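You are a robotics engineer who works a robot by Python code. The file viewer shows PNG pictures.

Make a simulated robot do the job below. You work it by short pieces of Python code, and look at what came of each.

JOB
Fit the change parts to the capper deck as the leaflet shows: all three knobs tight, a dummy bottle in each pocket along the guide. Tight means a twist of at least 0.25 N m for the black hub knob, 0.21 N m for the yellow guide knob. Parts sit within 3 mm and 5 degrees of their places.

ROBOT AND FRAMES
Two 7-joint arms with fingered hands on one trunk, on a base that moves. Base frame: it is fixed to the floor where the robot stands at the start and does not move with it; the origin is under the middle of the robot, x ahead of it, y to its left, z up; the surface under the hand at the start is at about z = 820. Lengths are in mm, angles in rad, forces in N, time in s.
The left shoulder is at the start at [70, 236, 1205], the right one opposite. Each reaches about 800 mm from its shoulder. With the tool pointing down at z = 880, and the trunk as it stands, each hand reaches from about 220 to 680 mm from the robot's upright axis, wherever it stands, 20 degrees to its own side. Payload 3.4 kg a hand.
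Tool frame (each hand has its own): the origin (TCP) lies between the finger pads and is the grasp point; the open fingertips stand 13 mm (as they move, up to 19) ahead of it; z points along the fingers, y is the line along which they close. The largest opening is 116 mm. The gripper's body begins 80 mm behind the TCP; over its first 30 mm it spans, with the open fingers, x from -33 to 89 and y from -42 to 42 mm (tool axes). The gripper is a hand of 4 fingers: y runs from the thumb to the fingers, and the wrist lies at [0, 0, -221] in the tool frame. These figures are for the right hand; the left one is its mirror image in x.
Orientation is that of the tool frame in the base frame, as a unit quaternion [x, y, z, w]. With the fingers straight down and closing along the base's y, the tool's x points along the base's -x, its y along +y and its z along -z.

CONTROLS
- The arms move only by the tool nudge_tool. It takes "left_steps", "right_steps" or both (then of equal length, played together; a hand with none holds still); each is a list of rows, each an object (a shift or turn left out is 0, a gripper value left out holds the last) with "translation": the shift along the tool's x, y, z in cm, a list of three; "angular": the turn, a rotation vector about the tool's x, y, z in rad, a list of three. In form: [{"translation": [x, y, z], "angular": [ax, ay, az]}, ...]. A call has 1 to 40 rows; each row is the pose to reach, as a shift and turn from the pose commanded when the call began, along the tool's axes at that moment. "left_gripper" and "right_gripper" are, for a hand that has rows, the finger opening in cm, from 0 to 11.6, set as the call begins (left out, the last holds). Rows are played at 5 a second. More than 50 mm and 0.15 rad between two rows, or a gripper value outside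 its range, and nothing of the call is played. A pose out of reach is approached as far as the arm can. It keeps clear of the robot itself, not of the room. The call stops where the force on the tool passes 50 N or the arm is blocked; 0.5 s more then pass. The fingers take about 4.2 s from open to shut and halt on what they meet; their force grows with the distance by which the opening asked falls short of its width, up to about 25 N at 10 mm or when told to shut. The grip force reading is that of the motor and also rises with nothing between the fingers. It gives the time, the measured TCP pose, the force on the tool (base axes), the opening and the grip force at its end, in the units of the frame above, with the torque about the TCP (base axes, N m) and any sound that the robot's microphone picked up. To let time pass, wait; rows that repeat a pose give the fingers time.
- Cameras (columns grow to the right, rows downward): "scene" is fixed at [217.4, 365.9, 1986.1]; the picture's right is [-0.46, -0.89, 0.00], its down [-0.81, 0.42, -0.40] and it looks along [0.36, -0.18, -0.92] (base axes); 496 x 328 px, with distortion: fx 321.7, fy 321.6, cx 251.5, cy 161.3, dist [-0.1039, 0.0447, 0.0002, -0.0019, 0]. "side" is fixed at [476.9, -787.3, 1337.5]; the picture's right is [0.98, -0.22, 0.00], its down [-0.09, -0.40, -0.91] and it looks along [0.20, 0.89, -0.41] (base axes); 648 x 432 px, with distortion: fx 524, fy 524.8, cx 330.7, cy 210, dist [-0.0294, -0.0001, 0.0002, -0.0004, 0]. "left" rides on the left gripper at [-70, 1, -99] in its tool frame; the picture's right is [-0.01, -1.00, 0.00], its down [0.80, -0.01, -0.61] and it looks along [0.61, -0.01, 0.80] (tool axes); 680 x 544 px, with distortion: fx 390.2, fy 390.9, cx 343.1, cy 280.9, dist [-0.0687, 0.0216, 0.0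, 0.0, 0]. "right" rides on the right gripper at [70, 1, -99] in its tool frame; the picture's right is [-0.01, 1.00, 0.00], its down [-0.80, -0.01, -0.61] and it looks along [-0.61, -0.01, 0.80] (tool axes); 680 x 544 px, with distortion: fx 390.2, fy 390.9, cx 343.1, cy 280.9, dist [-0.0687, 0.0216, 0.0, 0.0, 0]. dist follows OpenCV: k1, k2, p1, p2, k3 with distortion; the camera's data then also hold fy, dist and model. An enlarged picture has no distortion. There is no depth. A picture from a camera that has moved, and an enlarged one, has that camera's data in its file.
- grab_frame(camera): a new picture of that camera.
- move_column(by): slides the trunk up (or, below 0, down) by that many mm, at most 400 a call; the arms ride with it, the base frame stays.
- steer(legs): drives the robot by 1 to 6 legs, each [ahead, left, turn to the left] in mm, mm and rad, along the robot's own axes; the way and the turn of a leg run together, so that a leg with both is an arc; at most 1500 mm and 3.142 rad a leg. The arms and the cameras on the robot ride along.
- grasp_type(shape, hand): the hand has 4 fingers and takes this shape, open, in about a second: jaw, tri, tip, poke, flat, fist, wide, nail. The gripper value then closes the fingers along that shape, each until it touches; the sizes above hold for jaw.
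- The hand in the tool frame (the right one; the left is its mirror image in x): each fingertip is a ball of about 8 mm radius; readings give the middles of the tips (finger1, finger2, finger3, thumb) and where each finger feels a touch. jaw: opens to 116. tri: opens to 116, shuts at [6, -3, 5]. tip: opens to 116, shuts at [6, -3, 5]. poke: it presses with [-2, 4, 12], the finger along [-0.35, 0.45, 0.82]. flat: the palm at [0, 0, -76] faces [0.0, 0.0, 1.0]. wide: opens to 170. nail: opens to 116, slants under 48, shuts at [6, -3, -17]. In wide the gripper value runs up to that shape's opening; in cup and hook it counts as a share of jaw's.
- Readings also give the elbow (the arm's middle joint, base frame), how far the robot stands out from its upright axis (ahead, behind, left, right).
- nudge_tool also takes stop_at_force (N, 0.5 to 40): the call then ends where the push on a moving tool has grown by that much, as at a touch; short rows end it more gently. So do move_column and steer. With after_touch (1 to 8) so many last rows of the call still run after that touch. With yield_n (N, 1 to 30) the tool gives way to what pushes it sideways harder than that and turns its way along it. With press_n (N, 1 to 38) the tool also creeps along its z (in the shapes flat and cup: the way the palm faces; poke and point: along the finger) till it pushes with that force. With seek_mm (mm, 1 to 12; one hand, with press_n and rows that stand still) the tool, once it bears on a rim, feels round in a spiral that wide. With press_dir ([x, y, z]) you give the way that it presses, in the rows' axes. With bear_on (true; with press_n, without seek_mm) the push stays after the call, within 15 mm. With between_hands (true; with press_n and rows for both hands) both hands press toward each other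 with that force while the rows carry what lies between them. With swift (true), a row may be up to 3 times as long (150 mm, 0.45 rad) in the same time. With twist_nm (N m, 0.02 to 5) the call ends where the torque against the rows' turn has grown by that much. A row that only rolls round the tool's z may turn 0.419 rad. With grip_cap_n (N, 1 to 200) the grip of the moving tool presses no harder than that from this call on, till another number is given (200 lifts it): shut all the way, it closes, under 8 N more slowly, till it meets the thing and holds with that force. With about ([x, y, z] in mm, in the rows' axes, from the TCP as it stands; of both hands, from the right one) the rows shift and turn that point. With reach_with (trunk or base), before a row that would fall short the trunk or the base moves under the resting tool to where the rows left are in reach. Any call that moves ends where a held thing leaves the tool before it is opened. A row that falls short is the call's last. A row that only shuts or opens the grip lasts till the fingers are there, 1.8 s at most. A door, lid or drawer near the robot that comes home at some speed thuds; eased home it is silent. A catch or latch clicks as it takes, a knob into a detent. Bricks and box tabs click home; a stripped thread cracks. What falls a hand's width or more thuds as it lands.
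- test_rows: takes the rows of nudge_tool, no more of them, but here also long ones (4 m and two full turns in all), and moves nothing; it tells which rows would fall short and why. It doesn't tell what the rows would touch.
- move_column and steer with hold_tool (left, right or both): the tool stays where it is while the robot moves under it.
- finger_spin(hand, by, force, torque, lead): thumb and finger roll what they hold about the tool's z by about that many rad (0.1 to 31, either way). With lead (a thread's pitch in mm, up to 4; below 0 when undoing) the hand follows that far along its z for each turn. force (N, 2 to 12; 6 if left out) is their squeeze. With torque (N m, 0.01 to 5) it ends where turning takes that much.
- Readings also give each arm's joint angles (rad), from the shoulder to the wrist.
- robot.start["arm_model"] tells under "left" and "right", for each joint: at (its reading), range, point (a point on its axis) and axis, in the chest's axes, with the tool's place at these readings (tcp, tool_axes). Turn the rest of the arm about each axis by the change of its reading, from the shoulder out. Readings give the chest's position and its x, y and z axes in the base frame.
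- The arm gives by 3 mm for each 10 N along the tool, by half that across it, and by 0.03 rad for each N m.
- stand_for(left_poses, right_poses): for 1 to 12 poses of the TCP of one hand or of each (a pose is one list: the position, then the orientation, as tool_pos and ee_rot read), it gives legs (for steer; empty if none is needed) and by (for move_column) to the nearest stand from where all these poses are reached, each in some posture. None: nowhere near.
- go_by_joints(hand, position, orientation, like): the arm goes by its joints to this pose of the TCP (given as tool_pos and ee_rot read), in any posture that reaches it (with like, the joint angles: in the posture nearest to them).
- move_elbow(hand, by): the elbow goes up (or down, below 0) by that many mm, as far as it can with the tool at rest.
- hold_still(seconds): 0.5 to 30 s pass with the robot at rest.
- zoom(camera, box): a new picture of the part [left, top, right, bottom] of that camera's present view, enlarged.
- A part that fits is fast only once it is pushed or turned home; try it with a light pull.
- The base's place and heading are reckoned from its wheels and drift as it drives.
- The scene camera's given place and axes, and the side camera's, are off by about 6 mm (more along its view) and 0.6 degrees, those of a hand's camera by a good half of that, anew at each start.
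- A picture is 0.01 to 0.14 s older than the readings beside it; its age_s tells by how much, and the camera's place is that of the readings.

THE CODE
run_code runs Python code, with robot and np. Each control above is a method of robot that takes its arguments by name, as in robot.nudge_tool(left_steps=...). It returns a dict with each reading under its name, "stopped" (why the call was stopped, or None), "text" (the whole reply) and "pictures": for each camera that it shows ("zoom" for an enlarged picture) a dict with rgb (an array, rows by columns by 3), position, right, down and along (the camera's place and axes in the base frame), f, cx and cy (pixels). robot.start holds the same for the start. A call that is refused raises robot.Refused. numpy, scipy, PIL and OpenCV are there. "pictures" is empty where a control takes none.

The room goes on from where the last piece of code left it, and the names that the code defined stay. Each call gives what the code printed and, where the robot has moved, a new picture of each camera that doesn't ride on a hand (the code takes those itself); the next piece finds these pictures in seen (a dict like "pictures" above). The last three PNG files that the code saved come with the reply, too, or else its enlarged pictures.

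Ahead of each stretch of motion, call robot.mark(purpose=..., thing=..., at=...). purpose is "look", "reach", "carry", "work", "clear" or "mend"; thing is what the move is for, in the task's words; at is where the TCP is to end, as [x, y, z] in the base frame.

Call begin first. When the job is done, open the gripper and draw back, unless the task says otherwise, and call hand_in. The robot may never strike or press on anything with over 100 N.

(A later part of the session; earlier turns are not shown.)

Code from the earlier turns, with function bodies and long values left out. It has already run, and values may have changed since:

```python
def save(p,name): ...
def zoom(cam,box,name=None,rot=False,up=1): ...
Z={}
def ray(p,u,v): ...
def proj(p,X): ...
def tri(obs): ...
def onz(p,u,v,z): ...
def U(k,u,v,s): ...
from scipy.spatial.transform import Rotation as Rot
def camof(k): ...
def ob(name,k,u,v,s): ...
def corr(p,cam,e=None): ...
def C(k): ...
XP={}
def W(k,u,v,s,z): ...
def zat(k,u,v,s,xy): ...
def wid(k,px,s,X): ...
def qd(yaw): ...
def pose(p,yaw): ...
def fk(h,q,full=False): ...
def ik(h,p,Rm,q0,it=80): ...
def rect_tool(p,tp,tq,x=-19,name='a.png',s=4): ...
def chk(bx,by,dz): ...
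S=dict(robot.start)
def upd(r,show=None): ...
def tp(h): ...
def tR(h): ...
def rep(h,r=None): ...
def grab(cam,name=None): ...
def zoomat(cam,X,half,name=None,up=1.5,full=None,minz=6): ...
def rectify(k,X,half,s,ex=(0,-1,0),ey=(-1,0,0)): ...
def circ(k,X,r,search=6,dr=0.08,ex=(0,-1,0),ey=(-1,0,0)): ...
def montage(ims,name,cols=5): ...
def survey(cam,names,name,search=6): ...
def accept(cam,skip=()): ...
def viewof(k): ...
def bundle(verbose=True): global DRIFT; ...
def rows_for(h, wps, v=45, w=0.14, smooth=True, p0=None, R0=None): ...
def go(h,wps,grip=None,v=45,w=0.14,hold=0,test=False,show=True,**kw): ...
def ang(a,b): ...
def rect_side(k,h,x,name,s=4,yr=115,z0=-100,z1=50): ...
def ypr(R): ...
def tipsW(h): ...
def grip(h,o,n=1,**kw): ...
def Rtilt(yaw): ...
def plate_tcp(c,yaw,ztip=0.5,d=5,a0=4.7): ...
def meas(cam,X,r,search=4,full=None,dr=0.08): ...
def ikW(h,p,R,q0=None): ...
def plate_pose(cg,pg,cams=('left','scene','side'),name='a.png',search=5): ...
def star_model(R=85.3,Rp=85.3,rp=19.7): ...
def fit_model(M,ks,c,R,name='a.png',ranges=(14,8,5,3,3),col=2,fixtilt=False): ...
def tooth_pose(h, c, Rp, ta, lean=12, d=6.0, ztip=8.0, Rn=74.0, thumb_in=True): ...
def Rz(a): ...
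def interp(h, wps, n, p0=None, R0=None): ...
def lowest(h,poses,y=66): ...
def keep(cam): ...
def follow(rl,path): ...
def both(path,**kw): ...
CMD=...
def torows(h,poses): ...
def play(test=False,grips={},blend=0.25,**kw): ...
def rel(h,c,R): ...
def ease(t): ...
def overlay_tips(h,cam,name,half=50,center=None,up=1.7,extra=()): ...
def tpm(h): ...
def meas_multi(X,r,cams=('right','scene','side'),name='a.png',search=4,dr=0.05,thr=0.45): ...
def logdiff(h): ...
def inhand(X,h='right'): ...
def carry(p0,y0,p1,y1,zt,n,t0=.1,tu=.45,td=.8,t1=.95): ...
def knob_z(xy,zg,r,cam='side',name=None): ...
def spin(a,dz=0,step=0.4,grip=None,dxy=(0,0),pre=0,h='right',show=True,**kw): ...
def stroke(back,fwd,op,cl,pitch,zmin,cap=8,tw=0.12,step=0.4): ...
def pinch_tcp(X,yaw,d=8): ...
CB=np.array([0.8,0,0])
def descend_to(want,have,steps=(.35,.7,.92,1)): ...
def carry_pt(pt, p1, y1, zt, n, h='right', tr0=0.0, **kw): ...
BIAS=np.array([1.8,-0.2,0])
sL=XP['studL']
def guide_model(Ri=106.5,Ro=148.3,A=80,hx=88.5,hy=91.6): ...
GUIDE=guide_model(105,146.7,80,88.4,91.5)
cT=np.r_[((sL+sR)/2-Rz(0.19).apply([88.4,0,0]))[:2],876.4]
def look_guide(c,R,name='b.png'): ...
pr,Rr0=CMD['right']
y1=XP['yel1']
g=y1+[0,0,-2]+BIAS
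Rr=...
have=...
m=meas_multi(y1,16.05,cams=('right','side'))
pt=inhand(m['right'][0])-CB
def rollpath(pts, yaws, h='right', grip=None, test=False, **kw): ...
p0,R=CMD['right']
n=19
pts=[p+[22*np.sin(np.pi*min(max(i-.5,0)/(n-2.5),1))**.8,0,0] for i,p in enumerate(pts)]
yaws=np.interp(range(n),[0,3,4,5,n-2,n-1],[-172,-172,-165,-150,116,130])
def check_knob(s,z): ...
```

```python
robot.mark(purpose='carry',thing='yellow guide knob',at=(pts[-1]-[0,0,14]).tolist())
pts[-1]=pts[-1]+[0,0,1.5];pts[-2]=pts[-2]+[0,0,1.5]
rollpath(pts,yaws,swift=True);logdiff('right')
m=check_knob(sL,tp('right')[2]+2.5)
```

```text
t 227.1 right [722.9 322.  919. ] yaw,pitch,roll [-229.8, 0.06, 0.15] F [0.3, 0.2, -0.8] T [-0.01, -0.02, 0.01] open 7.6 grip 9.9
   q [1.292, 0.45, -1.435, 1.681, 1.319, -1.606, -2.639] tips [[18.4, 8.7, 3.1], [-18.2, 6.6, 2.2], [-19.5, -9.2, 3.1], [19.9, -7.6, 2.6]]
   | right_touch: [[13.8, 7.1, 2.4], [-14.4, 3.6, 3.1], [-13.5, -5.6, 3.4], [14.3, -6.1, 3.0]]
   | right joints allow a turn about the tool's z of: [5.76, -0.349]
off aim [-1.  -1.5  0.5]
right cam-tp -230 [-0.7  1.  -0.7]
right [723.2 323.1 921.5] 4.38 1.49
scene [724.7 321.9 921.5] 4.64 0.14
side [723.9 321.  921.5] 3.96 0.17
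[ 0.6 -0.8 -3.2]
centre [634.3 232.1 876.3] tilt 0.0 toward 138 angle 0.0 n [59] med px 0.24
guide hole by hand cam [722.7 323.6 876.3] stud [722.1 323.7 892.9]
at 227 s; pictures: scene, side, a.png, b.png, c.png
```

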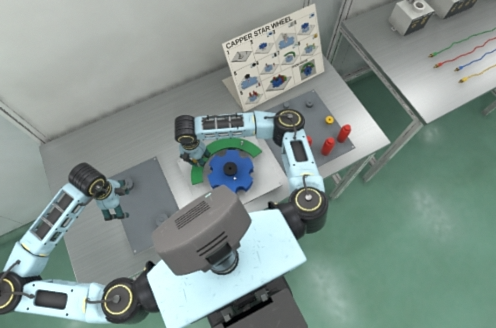

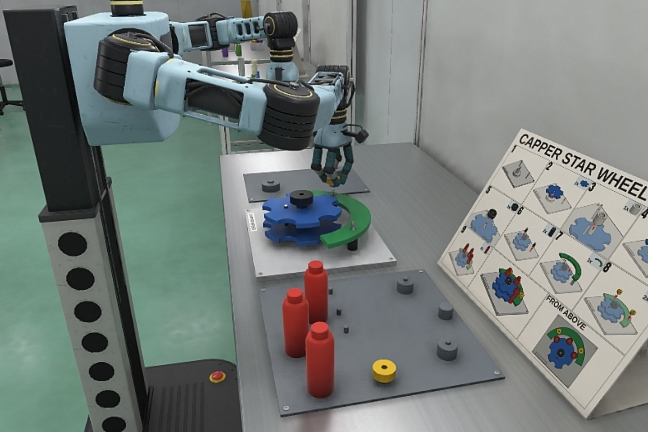

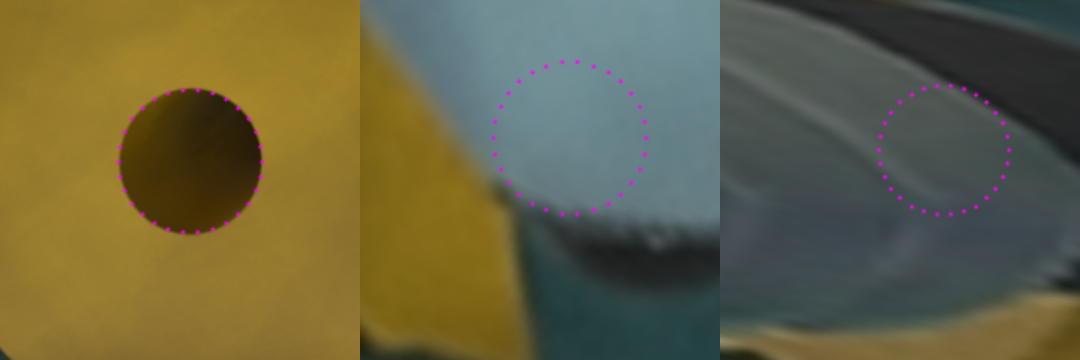

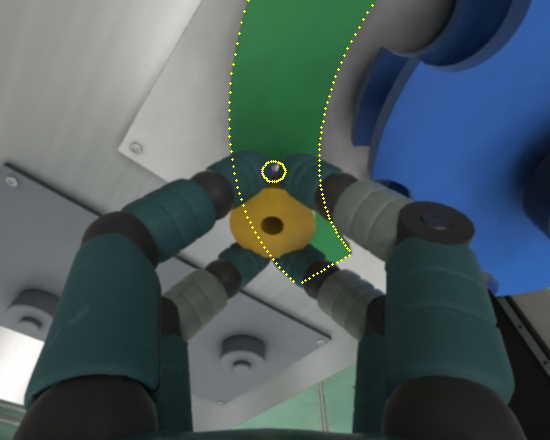

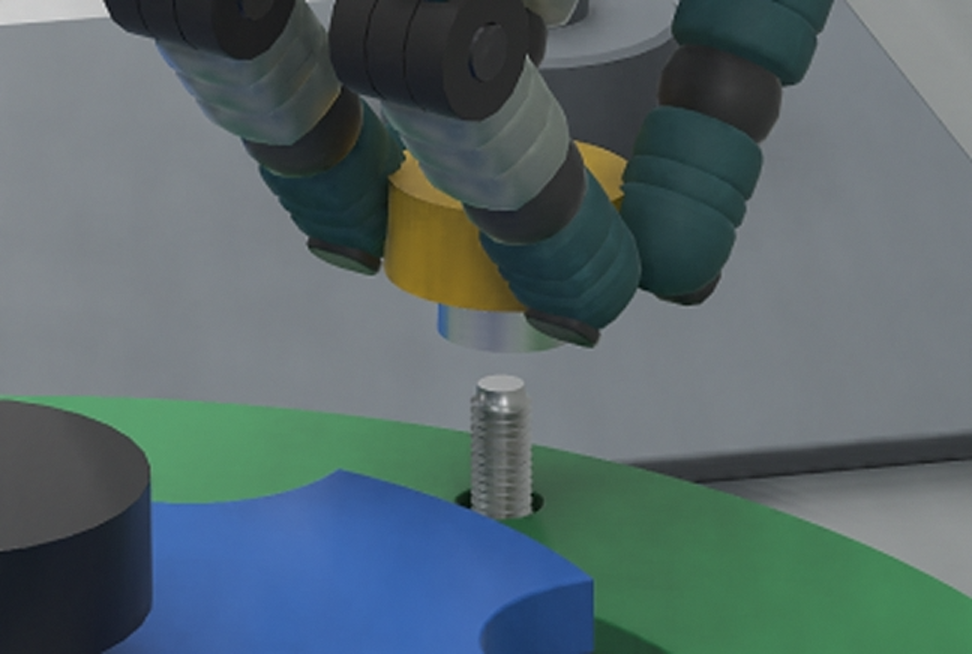

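```python
p0,R=CMD['right']; p1=p0+[-0.8,0.5,0]
r=play(right=[(p1-[0,0,z],R) for z in (1,4,6,7.5,9,11,13,15,16.2,17.4,18.6,19.8,21,22.2)],stop_at_force=3)
logdiff('right')
m=check_knob(sL,tp('right')[2]+2.5)
```

```text
STOPPED: stopped in row 14 (right hand): the force on the tool changed by as much as was asked; the commanded pose now lies on the row's line, as far along as the tool got
right off aim [-1.4 -0.8  3.2] [0.09, 0.03, -0.15]
t 230.6 right [721.5 322.8 899.6] yaw,pitch,roll [-229.8, 0.06, 0.15] F [-0.9, 0.1, 1.9] T [0.0, -0.02, 0.02] open 7.6 grip 10.3
   q [1.26, 0.445, -1.456, 1.663, 1.288, -1.571, -2.644] tips [[18.4, 8.7, 3.1], [-19.3, 7.0, 3.0], [-19.5, -9.2, 3.1], [19.9, -7.6, 2.6]]
   | right_touch: [[14.3, 7.2, 3.1], [-13.7, 4.7, 2.9], [-13.4, -5.2, 2.5], [14.7, -5.8, 3.2]]
   | right joints allow a turn about the tool's z of: [5.934, -0.349]
   | stopped in row 14 (right hand): the force on the tool changed by as much as was asked; the commanded pose now lies on the row's line, as far along as the tool got
right cam-tp -230 [-0.8  0.5 -1.2]
right [721.5 322.9 902.1] 4.36 1.51
scene [721.3 320.6 902.1] 4.51 0.14
side [722.8 320.5 902.1] 3.96 0.18
[ 0.8 -0.3 -3.7]
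centre [633.8 231.1 876.3] tilt 0.0 toward 152 angle 1.3 n [66] med px 0.20
guide hole by hand cam [720.2 324.5 876.3] stud [722.1 323.7 892.9]
at 231 s; pictures: scene, side, a.png, b.png, c.png
```

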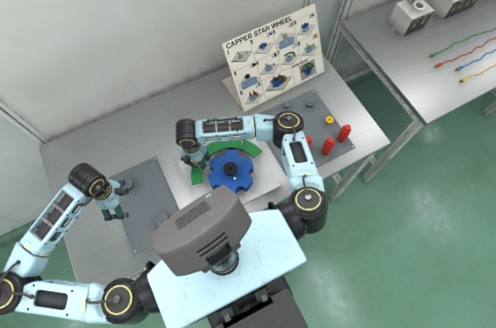

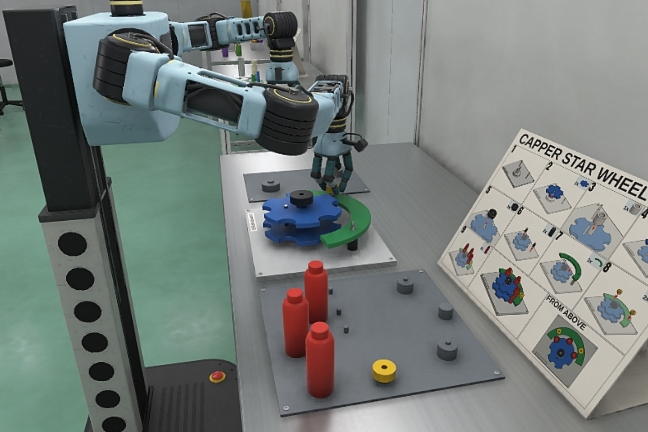

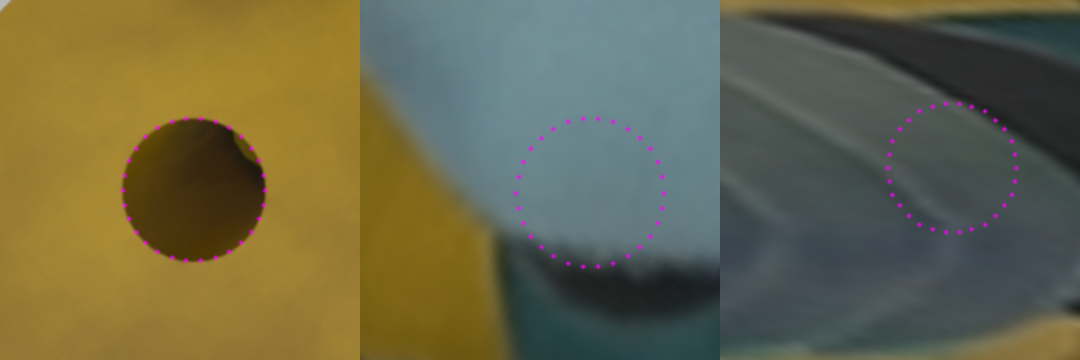

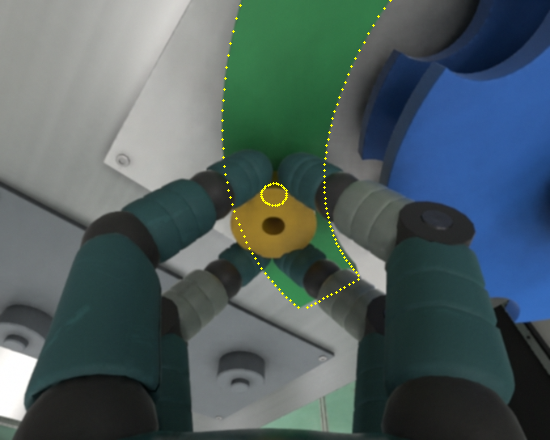

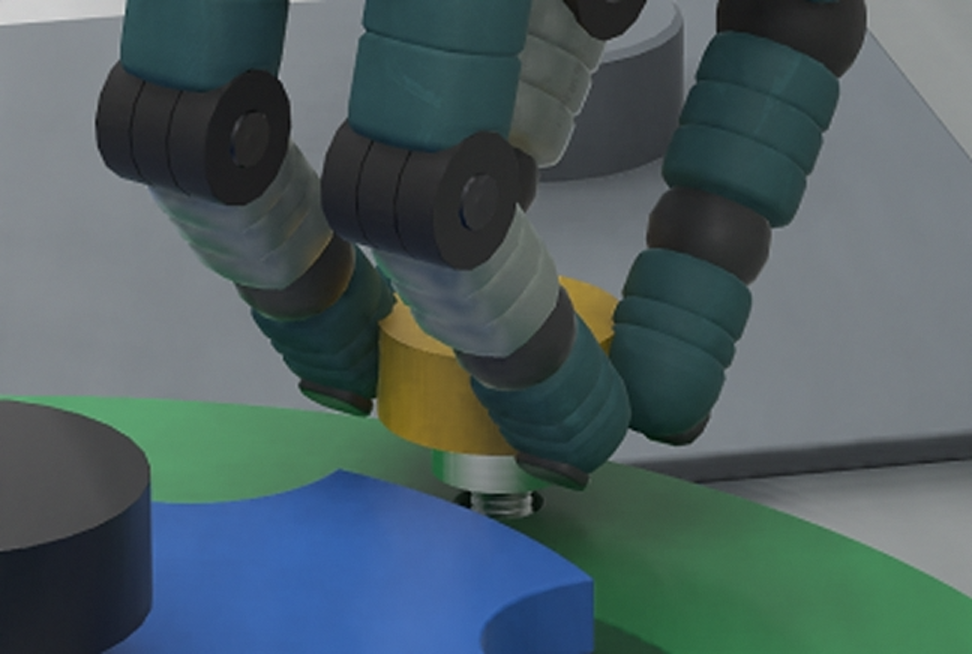

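```python
robot.mark(purpose='work',thing='yellow guide knob',at=(np.r_[sL[:2],896]+BIAS).tolist())
ims=[]
def snap(s): 
    k=zoomat('side',np.r_[s[:2],893],18,minz=14); ims.append(np.asarray(Z[k]['rgb']).astype('uint8'))
r=spin(5.5,dz=1.3,dxy=(1.0,0.3),twist_nm=0.15); snap(sL)
if not r['stopped']:
    r=stroke(5.5,5.5,20,0,1.25,895.5,cap=9,tw=0.15); snap(sL)
montage(ims,'a.png',2); grab('right','b.png')
```

```text
t 234.0 right [721.5 323.1 898.6] yaw,pitch,roll [-185.39, 0.11, 0.01] F [-1.6, -2.8, 1.9] T [0.05, 0.01, 0.03] open 7.7 grip 10.1
   q [0.887, 0.321, -1.012, 1.662, 0.92, -1.868, 2.714] tips [[18.4, 8.7, 3.1], [-19.3, 7.0, 3.0], [-19.5, -9.2, 3.1], [19.9, -7.6, 2.6]]
   | right_touch: [[14.7, 6.7, 3.2], [-13.3, 5.3, 3.0], [-14.2, -5.8, 2.3], [15.0, -6.3, 2.6]]
   | right joints allow a turn about the tool's z of: [0.349, -5.76]
open 19.1 [723.7 324.9 896.5] -2.635 
t 242.5 right [722.1 323.7 895.3] yaw,pitch,roll [-185.16, -0.1, -0.23] F [-3.3, -1.5, -0.4] T [0.01, -0.02, 0.02] open 5.3 grip 9.1
   q [0.897, 0.323, -1.026, 1.656, 0.93, -1.861, 2.716] tips [[19.3, 13.1, 6.0], [-18.6, 8.2, 5.2], [-19.1, -8.6, 3.2], [19.5, -10.8, 4.1]]
   | right_touch: [[15.0, 8.5, 4.8], [-12.6, 7.3, 3.9], [-13.5, -5.1, 2.5], [14.9, -7.5, 3.9]]
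   | right joints allow a turn about the tool's z of: [0.349, -5.76]
at 243 s; pictures: scene, side, a.png, b.png
```

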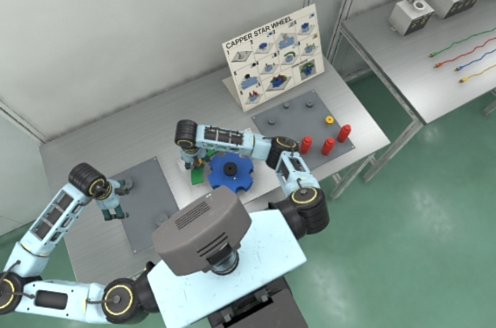

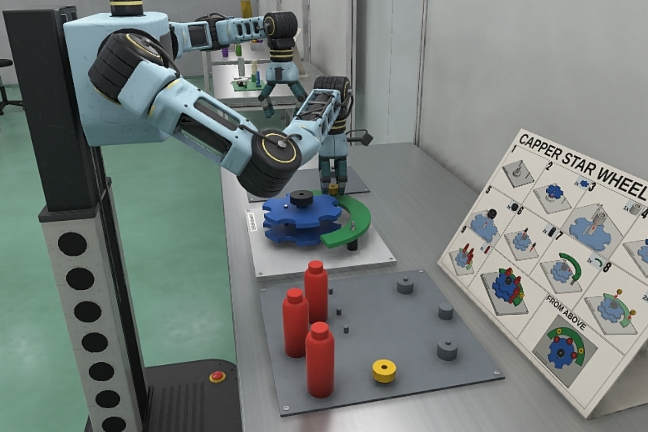

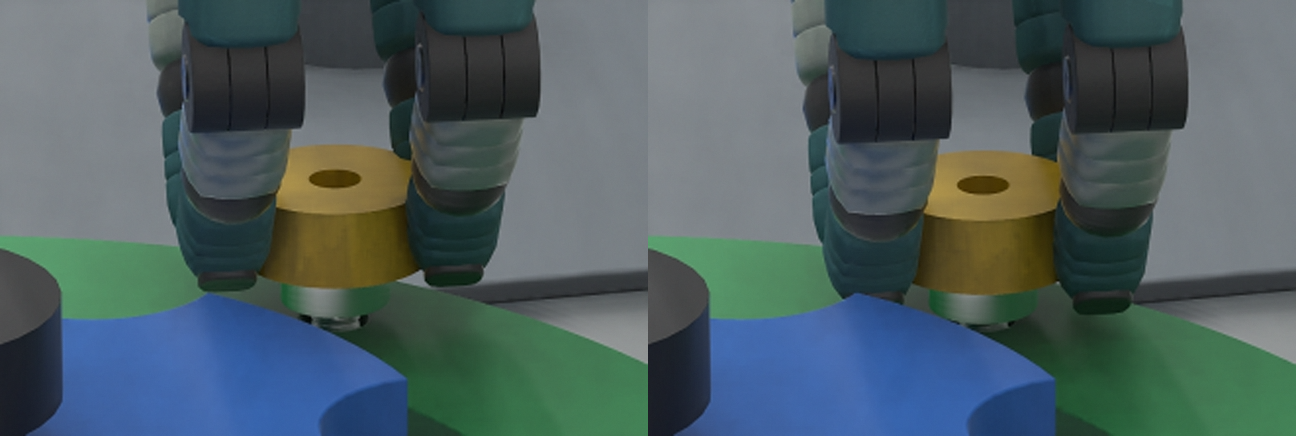

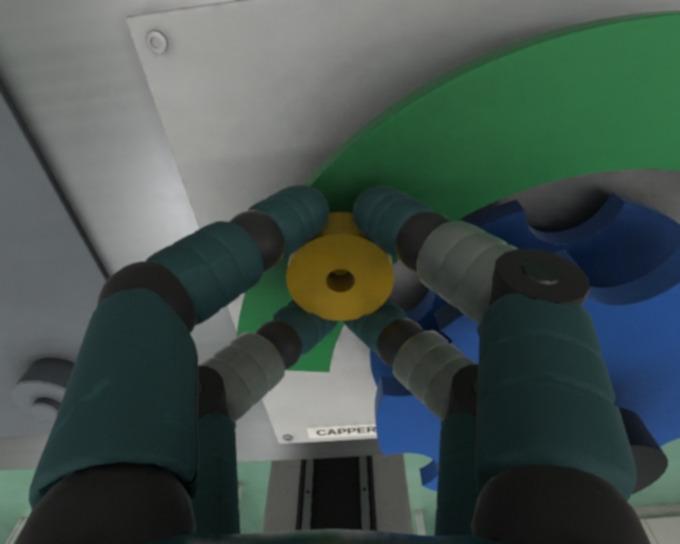

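```python
print(S['right_elbow'])
def stroke(back,fwd,op,cl,pitch,zmin,cap=8,tw=0.12,step=0.4,dxy=(0,0)):
    z=CMD['right'][0][2]; dz=pitch*fwd/2/np.pi
    r=spin(-back,dz=min(0,z-dz-zmin),grip=op,pre=1,show=False,dxy=dxy)
    if r['stopped']: rep('right',r); return r
    print('open',S['right_opening'],tp('right'),S['right_joint angles'][6],S.get('right_touch') if 'right_touch' in r else '')
    return spin(fwd,dz=dz,grip=cl,pre=1,grip_cap_n=cap,twist_nm=tw,step=step)
zk=knob_z(sL[:2],900,4.3); ims=[]
for i in range(2):
    r=stroke(5.5,5.5,20,0,1.25,895.5,cap=9,tw=0.15,dxy=(-.7,-.4) if i==0 else (0,0)); snap(sL); zk=knob_z(sL[:2],zk-1,4.3); print(S['right_elbow'])
    if r['stopped']: break
montage(ims,'a.png',2); grab('right','b.png')
```

```text
[553.6, 77.2, 1045.9]
side knob top [722.19, 323.68, 900.3] r 4.24 score 1.03
open 20.4 [723.1 323.5 896.8] -2.635 
t 251.4 right [722.5 323.5 894.3] yaw,pitch,roll [-184.93, -0.23, -0.01] F [-1.8, 0.3, 0.3] T [0.01, 0.05, 0.05] open 3.0 grip 5.9
   q [0.892, 0.325, -1.025, 1.653, 0.932, -1.855, 2.705] tips [[19.0, 10.4, 4.2], [-18.8, 9.0, 5.1], [-18.5, -8.8, 3.7], [19.2, -7.6, 4.1]]
   | right_touch: [[13.5, 7.7, 3.5], [-13.9, 7.2, 5.2], [-14.1, -5.9, 3.8], [15.0, -5.7, 4.2]]
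   | right joints allow a turn about the tool's z of: [0.349, -5.76]
side knob top [722.16, 323.69, 899.18] r 4.21 score 1.05
[551.2, 76.2, 1049.9]
open 20.4 [724.1 324.  895.9] -2.627 
t 260.1 right [723.5 323.7 894.6] yaw,pitch,roll [-184.81, -0.22, -0.24] F [1.6, -0.4, 0.5] T [-0.02, -0.02, 0.05] open 6.6 grip 8.9
   q [0.904, 0.33, -1.04, 1.653, 0.941, -1.85, 2.714] tips [[19.0, 11.3, 4.3], [-19.2, 11.1, 3.6], [-19.1, -9.4, 3.5], [18.2, -10.3, 4.1]]
   | right_touch: [[14.0, 8.9, 4.1], [-14.2, 7.0, 3.8], [-14.3, -7.6, 3.8], [15.7, -5.2, 3.9]]
   | right joints allow a turn about the tool's z of: [0.349, -5.76]
side knob top [722.15, 323.69, 898.07] r 4.21 score 0.99
[555.5, 74.9, 1049.5]
at 260 s; pictures: scene, side, a.png, b.png
```

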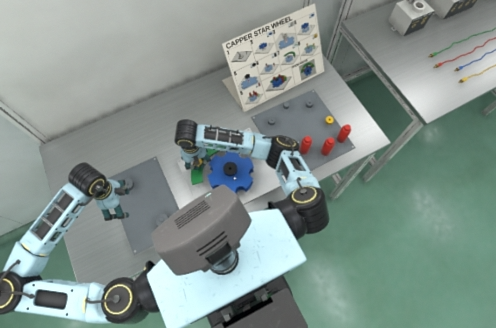

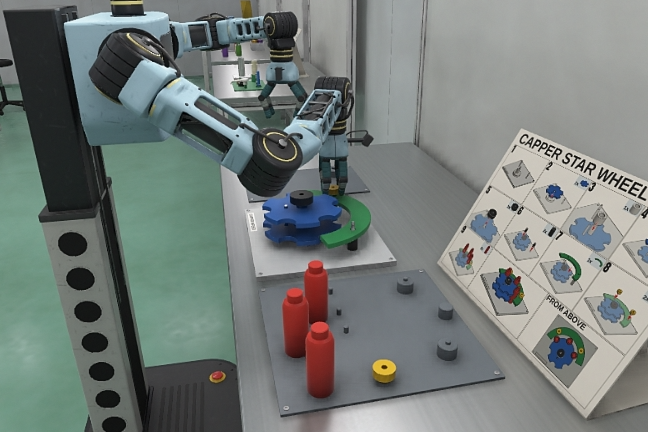

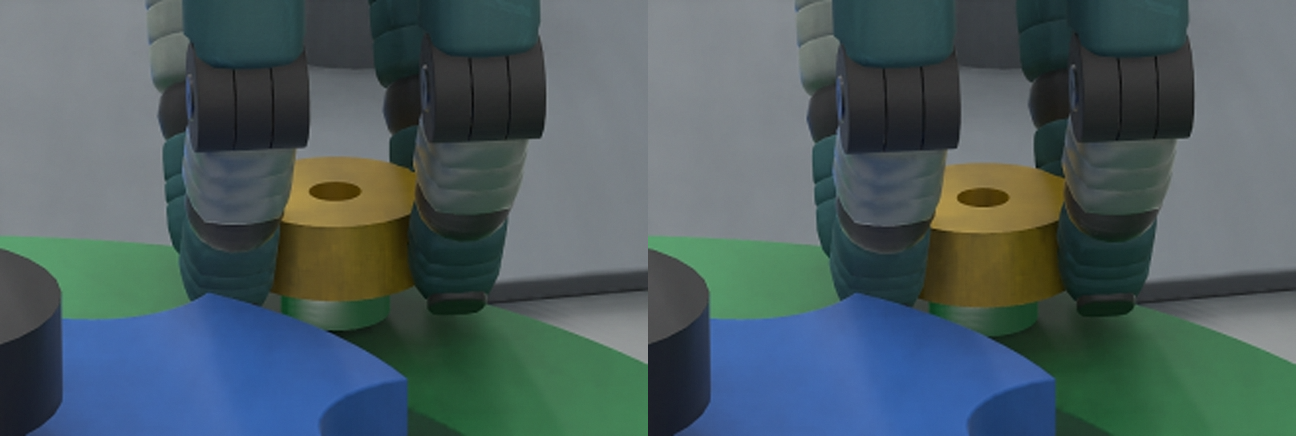

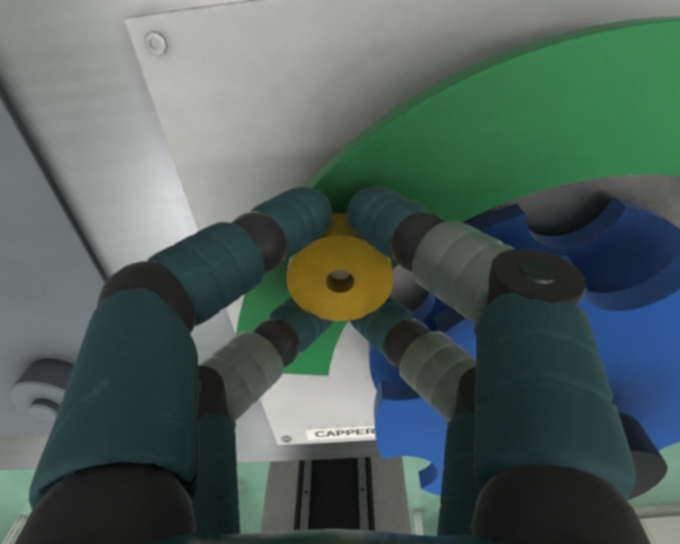

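```python
ims=[]
r=stroke(5.0,5.0,20,0,1.25,895.5,cap=9,tw=0.12,step=0.22); snap(sL); zk=knob_z(sL[:2],zk-.6,4.3)
montage(ims,'a.png',2); grab('right','b.png')
```

```text
open 22.2 [722.4 323.6 895.9] -2.136 
STOPPED: stopped in row 23 (right hand): the torque grew by the amount asked; the commanded pose is now the measured one
t 269.9 right [722.7 322.5 893.3] yaw,pitch,roll [-144.98, -0.25, -0.04] F [0.7, -1.6, -0.3] T [-0.03, 0.01, -0.09] open 7.9 grip 8.9
   q [0.983, 0.37, -1.136, 1.655, 1.03, -1.787, 2.058] tips [[19.0, 9.4, 4.3], [-18.9, 8.1, 3.4], [-18.6, -9.7, 4.4], [18.8, -9.0, 3.1]]
   | right_touch: [[14.7, 6.9, 3.9], [-13.6, 6.3, 3.4], [-13.7, -5.5, 3.6], [14.8, -7.3, 2.8]]
   | right joints allow a turn about the tool's z of: [1.047, -5.061]
   | stopped in row 23 (right hand): the torque grew by the amount asked; the commanded pose is now the measured one
side knob top [718.17, 324.56, 895.35] r 4.27 score 0.28
at 270 s; pictures: scene, side, a.png, b.png
```

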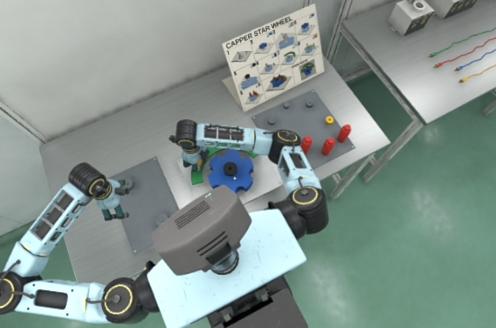

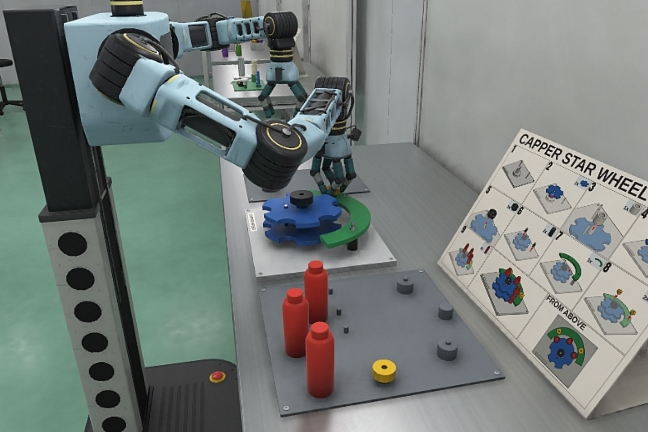

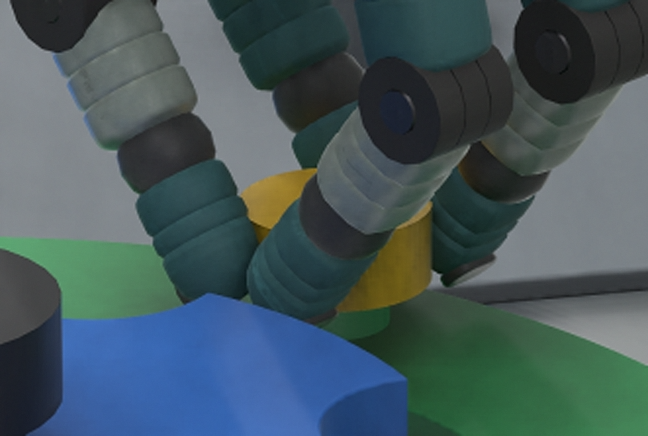

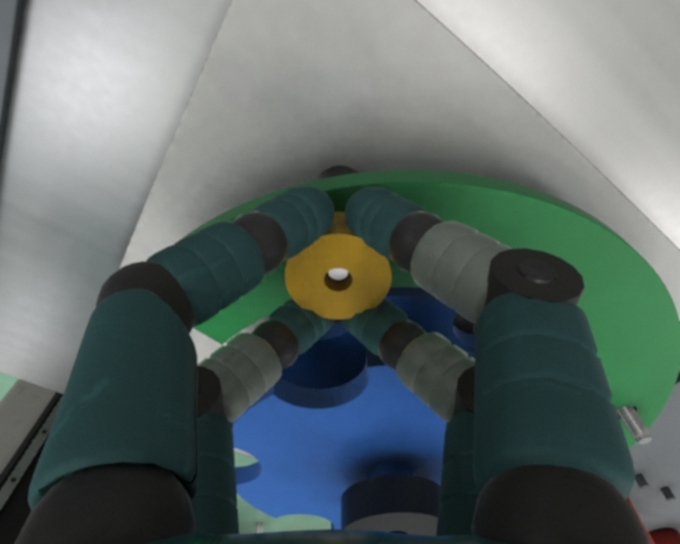

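```python
r=spin(0.12,step=0.04,grip=0,pre=1,grip_cap_n=20)
```

```text
t 271.1 right [722. 323. 892.] yaw,pitch,roll [-150.93, -0.39, -0.14] F [1.8, -1.6, 0.0] T [-0.01, 0.01, 0.22] open 7.8 grip 19.6
   q [0.969, 0.363, -1.121, 1.653, 1.016, -1.798, 2.155] tips [[19.7, 9.0, 2.9], [-18.9, 8.1, 3.4], [-19.1, -7.3, 3.2], [20.0, -8.2, 1.8]]
   | right_touch: [[14.8, 6.0, 2.9], [-15.3, 5.1, 2.7], [-15.0, -5.1, 3.4], [15.9, -4.5, 2.0]]
   | right joints allow a turn about the tool's z of: [1.047, -5.236]
at 271 s; pictures: scene, side
```

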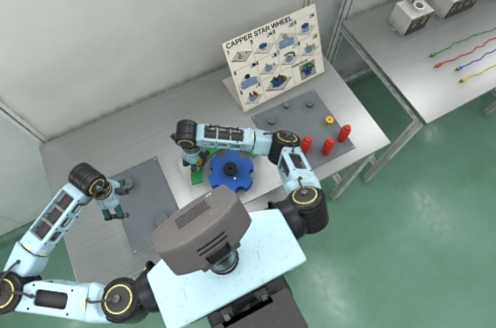

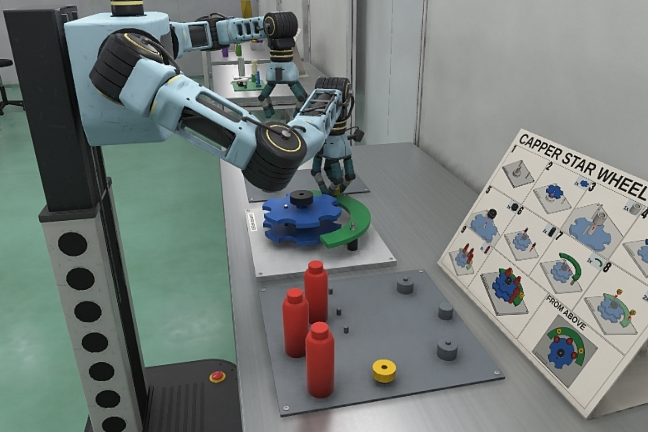

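```python
r=spin(0.09,step=0.03)
```

```text
t 272.1 right [722.3 322.5 891.9] yaw,pitch,roll [-156.35, -0.2, 0.16] F [0.3, -3.7, -0.5] T [-0.09, 0.08, 0.23] open 7.2 grip 20.0
   q [0.955, 0.36, -1.105, 1.653, 1.004, -1.803, 2.241] tips [[18.7, 6.7, 2.8], [-18.9, 8.1, 3.4], [-19.1, -7.3, 3.2], [19.5, -4.9, 1.2]]
   | right_touch: [[14.9, 4.7, 3.2], [-14.8, 5.5, 2.8], [-14.9, -5.4, 3.0], [16.0, -5.0, 0.6]]
   | right joints allow a turn about the tool's z of: [0.873, -5.236]
at 272 s; pictures: scene, side
```

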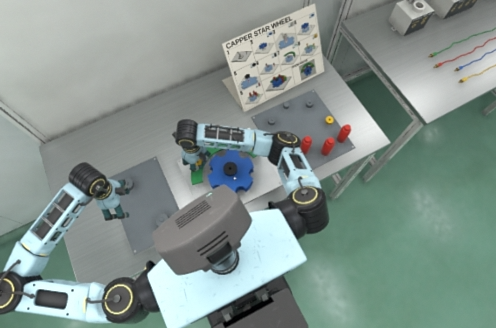

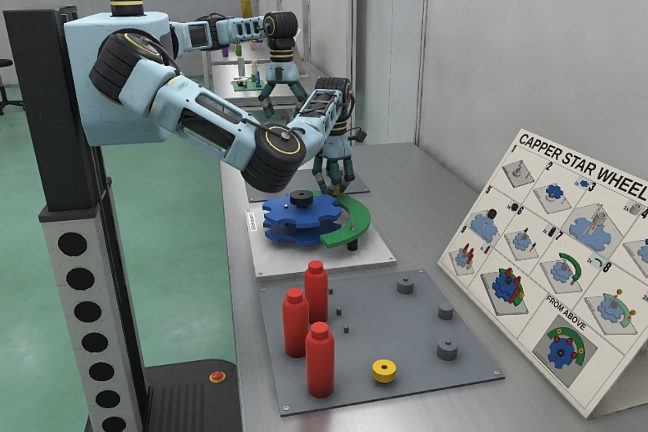

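```python
r=spin(0.2,step=0.04,grip=0,pre=1,grip_cap_n=200,twist_nm=0.1)
grab('right','b.png');zoomat('side',np.r_[sL[:2],893],18,'a.png',minz=14)
```

```text
STOPPED: stopped in row 6 (right hand): the torque grew by the amount asked; the commanded pose is now the measured one
t 274.0 right [723.3 322.7 892.2] yaw,pitch,roll [-165.18, 0.68, -0.09] F [0.5, -2.5, 1.4] T [0.06, -0.16, 0.21] open 4.1 grip 25.6
   q [0.929, 0.36, -1.08, 1.674, 0.969, -1.813, 2.393] tips [[19.2, 7.8, 3.9], [-19.3, 2.1, 1.0], [-18.2, -4.8, 2.2], [21.1, 0.9, -2.3]]
   | right_touch: [[16.4, 6.6, 3.0], [-13.8, 2.0, 1.6], [-15.3, -3.1, 0.9], -]
   | right joints allow a turn about the tool's z of: [0.698, -5.411]
   | stopped in row 6 (right hand): the torque grew by the amount asked; the commanded pose is now the measured one
at 274 s; pictures: scene, side, b.png, a.png
```

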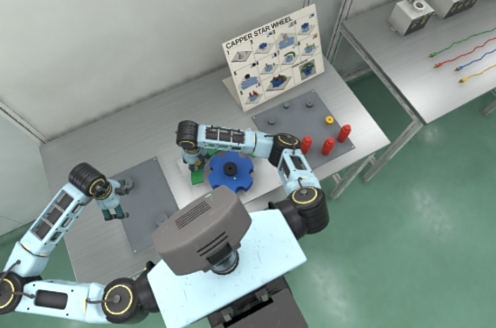

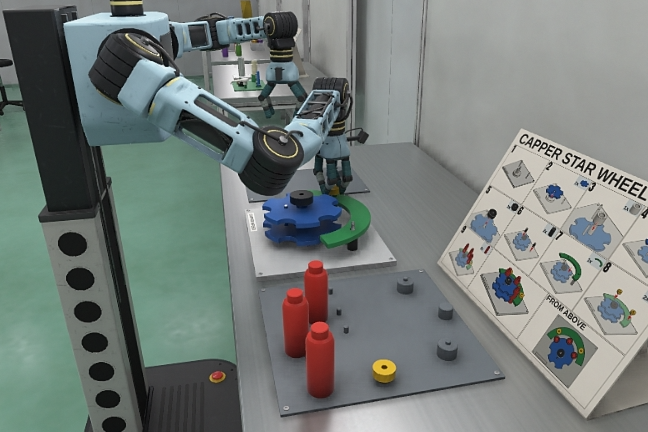

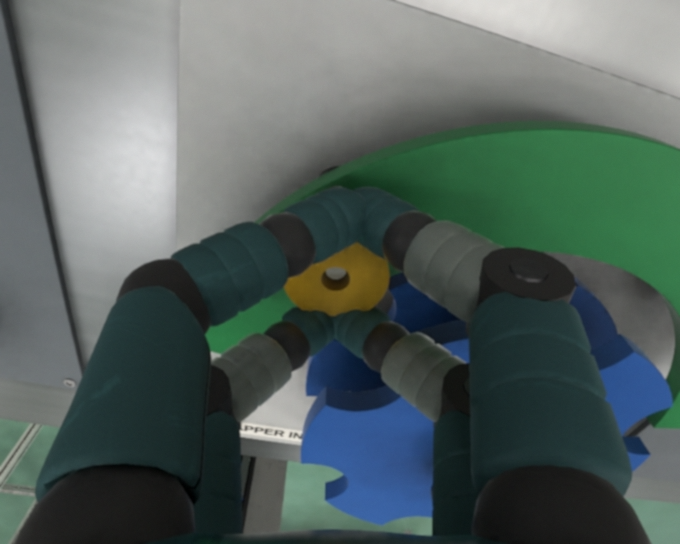

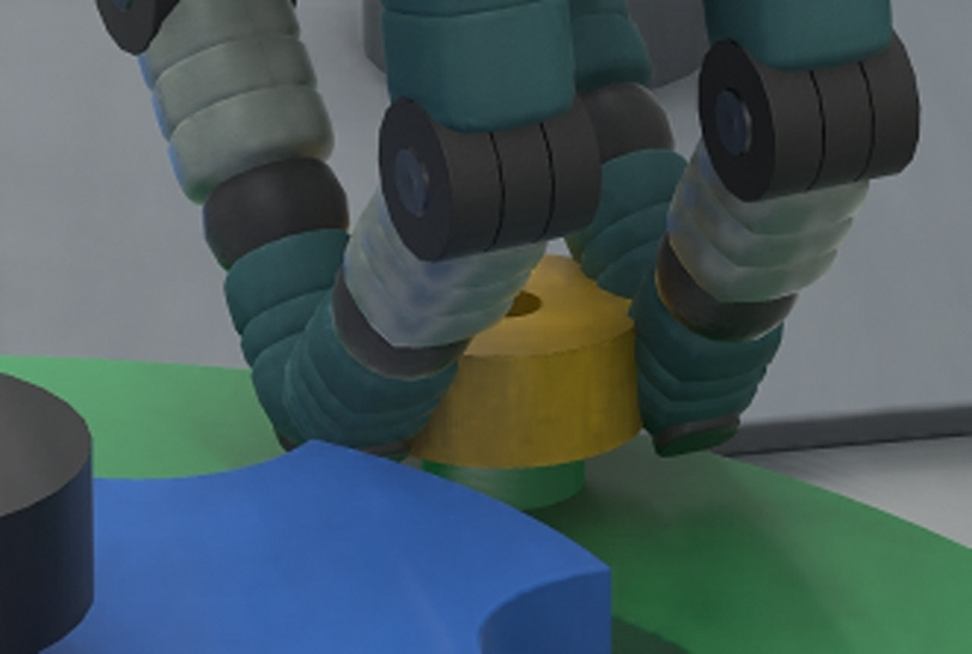

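```python
CMD['right']=[np.array([723.0,323.0,892.3]),qd(np.radians(-165.2))*Rot.from_rotvec([0,0.008,0])]
robot.mark(purpose='work',thing='yellow guide knob',at=(np.r_[sL[:2],895.5]+BIAS+[15,11,0]).tolist())
r=spin(-np.radians(200),dz=-3.2,grip=20,pre=1,dxy=(0,.4))
def to_pinch(s,ztop,yaw):
    m=meas_multi(np.r_[s[:2],ztop],16.05,cams=('right',)); have=inhand(m['right'][0])-CB; print('knob in hand',have)
    p0,R=CMD['right']; R1=qd(np.radians(yaw)); p1=p0+tR('right').apply(have)-R1.apply([18.7,0,-2.2])
    play(right=[(p0,R)]+interp('right',[(1,p1,R1)],3),grips={'right':43})
    m=meas_multi(np.r_[s[:2],ztop],16.05,cams=('right',)); have=inhand(m['right'][0])-CB; print('knob in hand',have)
    grab('right','b.png'); return have
zk=knob_z(sL[:2],897.3,4.3,name='c.png')
have=to_pinch(sL,897.2,35)
```

```text
t 277.4 right [723.6 323.3 897.4] yaw,pitch,roll [34.33, -0.29, 0.21] F [0.1, -0.3, -0.5] T [-0.02, -0.02, -0.02] open 20.1 grip 0.1
   q [1.236, 0.443, -1.429, 1.667, 1.262, -1.588, -0.977] tips [[19.8, 17.4, 5.2], [-19.4, 18.6, 3.4], [-19.8, -18.0, 5.2], [19.1, -18.5, 3.3]]
   | right joints allow a turn about the tool's z of: [4.189, -1.92]
side knob top [722.11, 323.7, 897.43] r 4.26 score 0.42
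right [721.1 322.2 897.2] 16.13 1.26
knob in hand [-0.6  0.1 -0.4]
right off aim [-0.2 -1.1  1. ] [0.11, 0.03, 0.56]
t 279.1 right [738.5 333.4 894.7] yaw,pitch,roll [34.44, 0.03, 0.11] F [-0.4, -1.0, 0.5] T [0.02, -0.02, 0.01] open 42.8 grip 0.0
   q [1.243, 0.377, -1.429, 1.559, 1.264, -1.585, -1.018] tips [[18.9, 29.0, 5.2], [-19.2, 29.7, 5.1], [-18.6, -28.7, 6.1], [19.1, -29.3, 5.4]]
   | right joints allow a turn about the tool's z of: [4.363, -1.92]
right [721.6 322.5 897.2] 16.05 1.34
knob in hand [19.1 -0.6 -3.1]
at 279 s; pictures: scene, side, c.png, a.png, b.png
```

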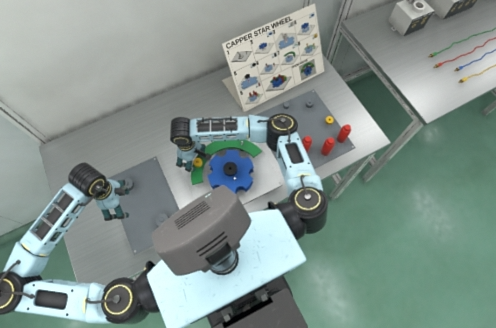

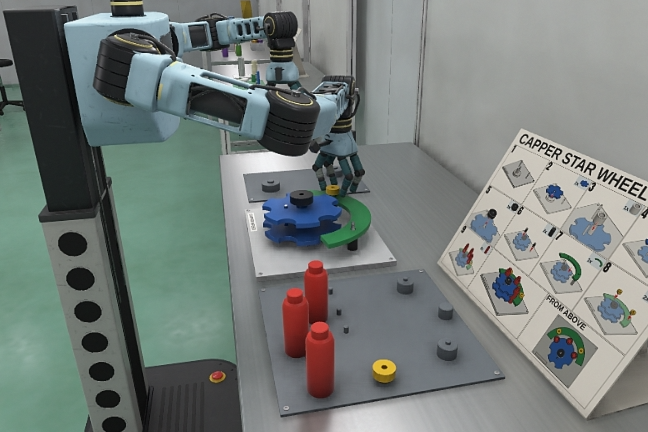

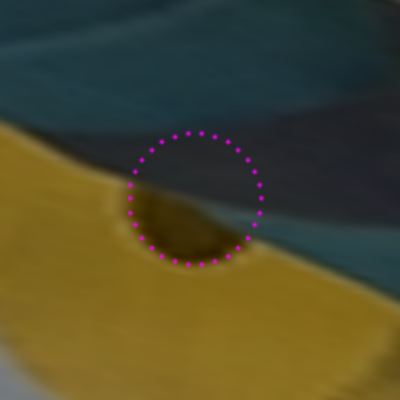

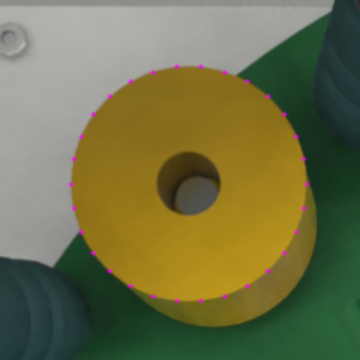

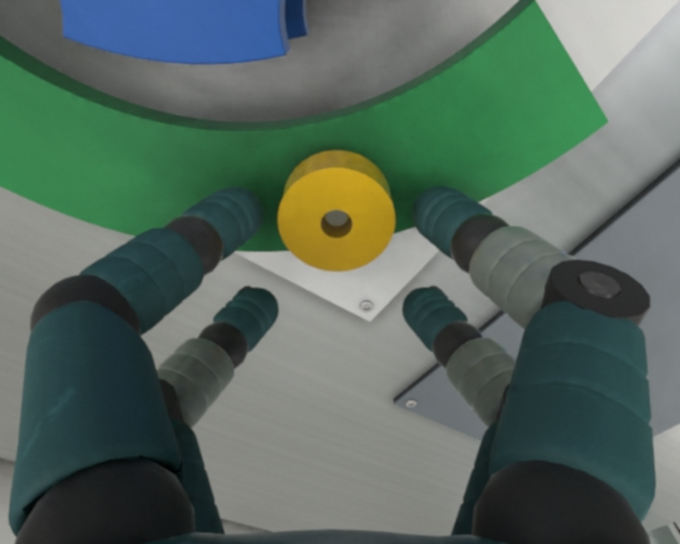

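```python
def twist(a,pt,n=3,grip=None,hold=0,**kw):
    p0,R0=CMD['right']; pt=np.array([pt[0],pt[1],0.]); c=p0+R0.apply(pt); path=[]
    if grip is not None: path.append((p0,R0))
    for i in range(1,n+1):
        R=R0*Rot.from_rotvec([0,0,a*i/n]); path.append((c-R.apply(pt),R))
    r=play(right=path+[path[-1]]*hold,grips={} if grip is None else {'right':grip},blend=0,**kw)
    T=np.array(S['right_wrist_torque'])-np.cross(tR('right').apply(pt)/1000,S['right_ft_force']); print('torque about stud %.3f'%T[2]); return T[2]
T=twist(0.09,have,grip=5,grip_cap_n=23)
grab('right','b.png')
```

```text
right off aim [ 0.1  0.7 -0.5] [-0.06, 0.1, -0.09]
t 281.0 right [739.7 333.5 893.5] yaw,pitch,roll [29.8, 0.11, -0.03] F [0.8, 0.8, 0.1] T [0.06, -0.02, 0.17] open 21.9 grip 22.8
   q [1.236, 0.38, -1.421, 1.557, 1.258, -1.587, -0.944] tips [[18.7, 20.6, 5.4], [-19.5, 6.0, -0.3], [-18.6, -3.9, -1.5], [18.0, -20.1, 3.9]]
   | right_touch: [[19.6, 15.3, 5.3], -, -, [18.1, -14.6, 4.3]]
   | right joints allow a turn about the tool's z of: [4.189, -2.094]
torque about stud 0.175
at 281 s; pictures: scene, side, b.png
```

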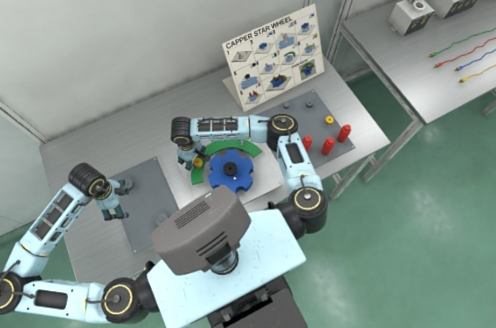

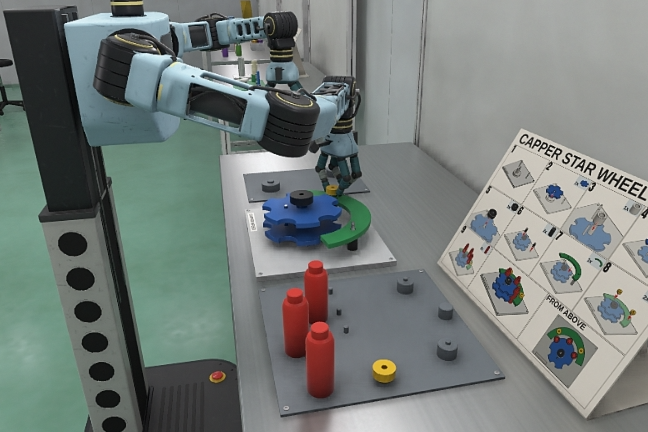

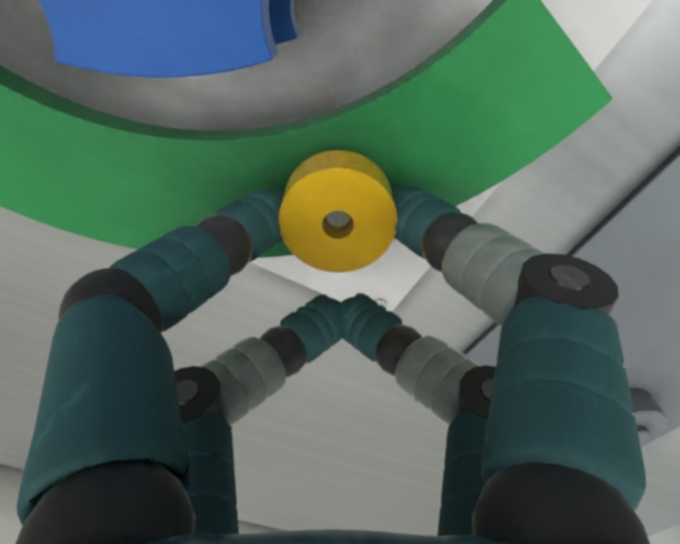

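```python
T=twist(0.12,have)
if T<0.3: T=twist(0.12,have)
grab('right','b.png')
```

```text
right off aim [-0.5  0.4 -1.2] [-0.05, 0.11, -0.13]
t 282.1 right [740.2 331.2 892.8] yaw,pitch,roll [22.96, 0.11, -0.02] F [-0.7, -0.1, -0.2] T [0.03, 0.01, 0.33] open 21.8 grip 23.1
   q [1.246, 0.386, -1.435, 1.555, 1.272, -1.578, -0.829] tips [[18.7, 20.6, 5.4], [-19.5, 6.0, -0.3], [-18.6, -3.9, -1.5], [18.0, -20.1, 3.9]]
   | right_touch: [[17.3, 16.1, 4.8], -, -, [17.5, -15.1, 4.0]]
   | right joints allow a turn about the tool's z of: [4.189, -2.094]
torque about stud 0.334
at 282 s; pictures: scene, side, b.png
```

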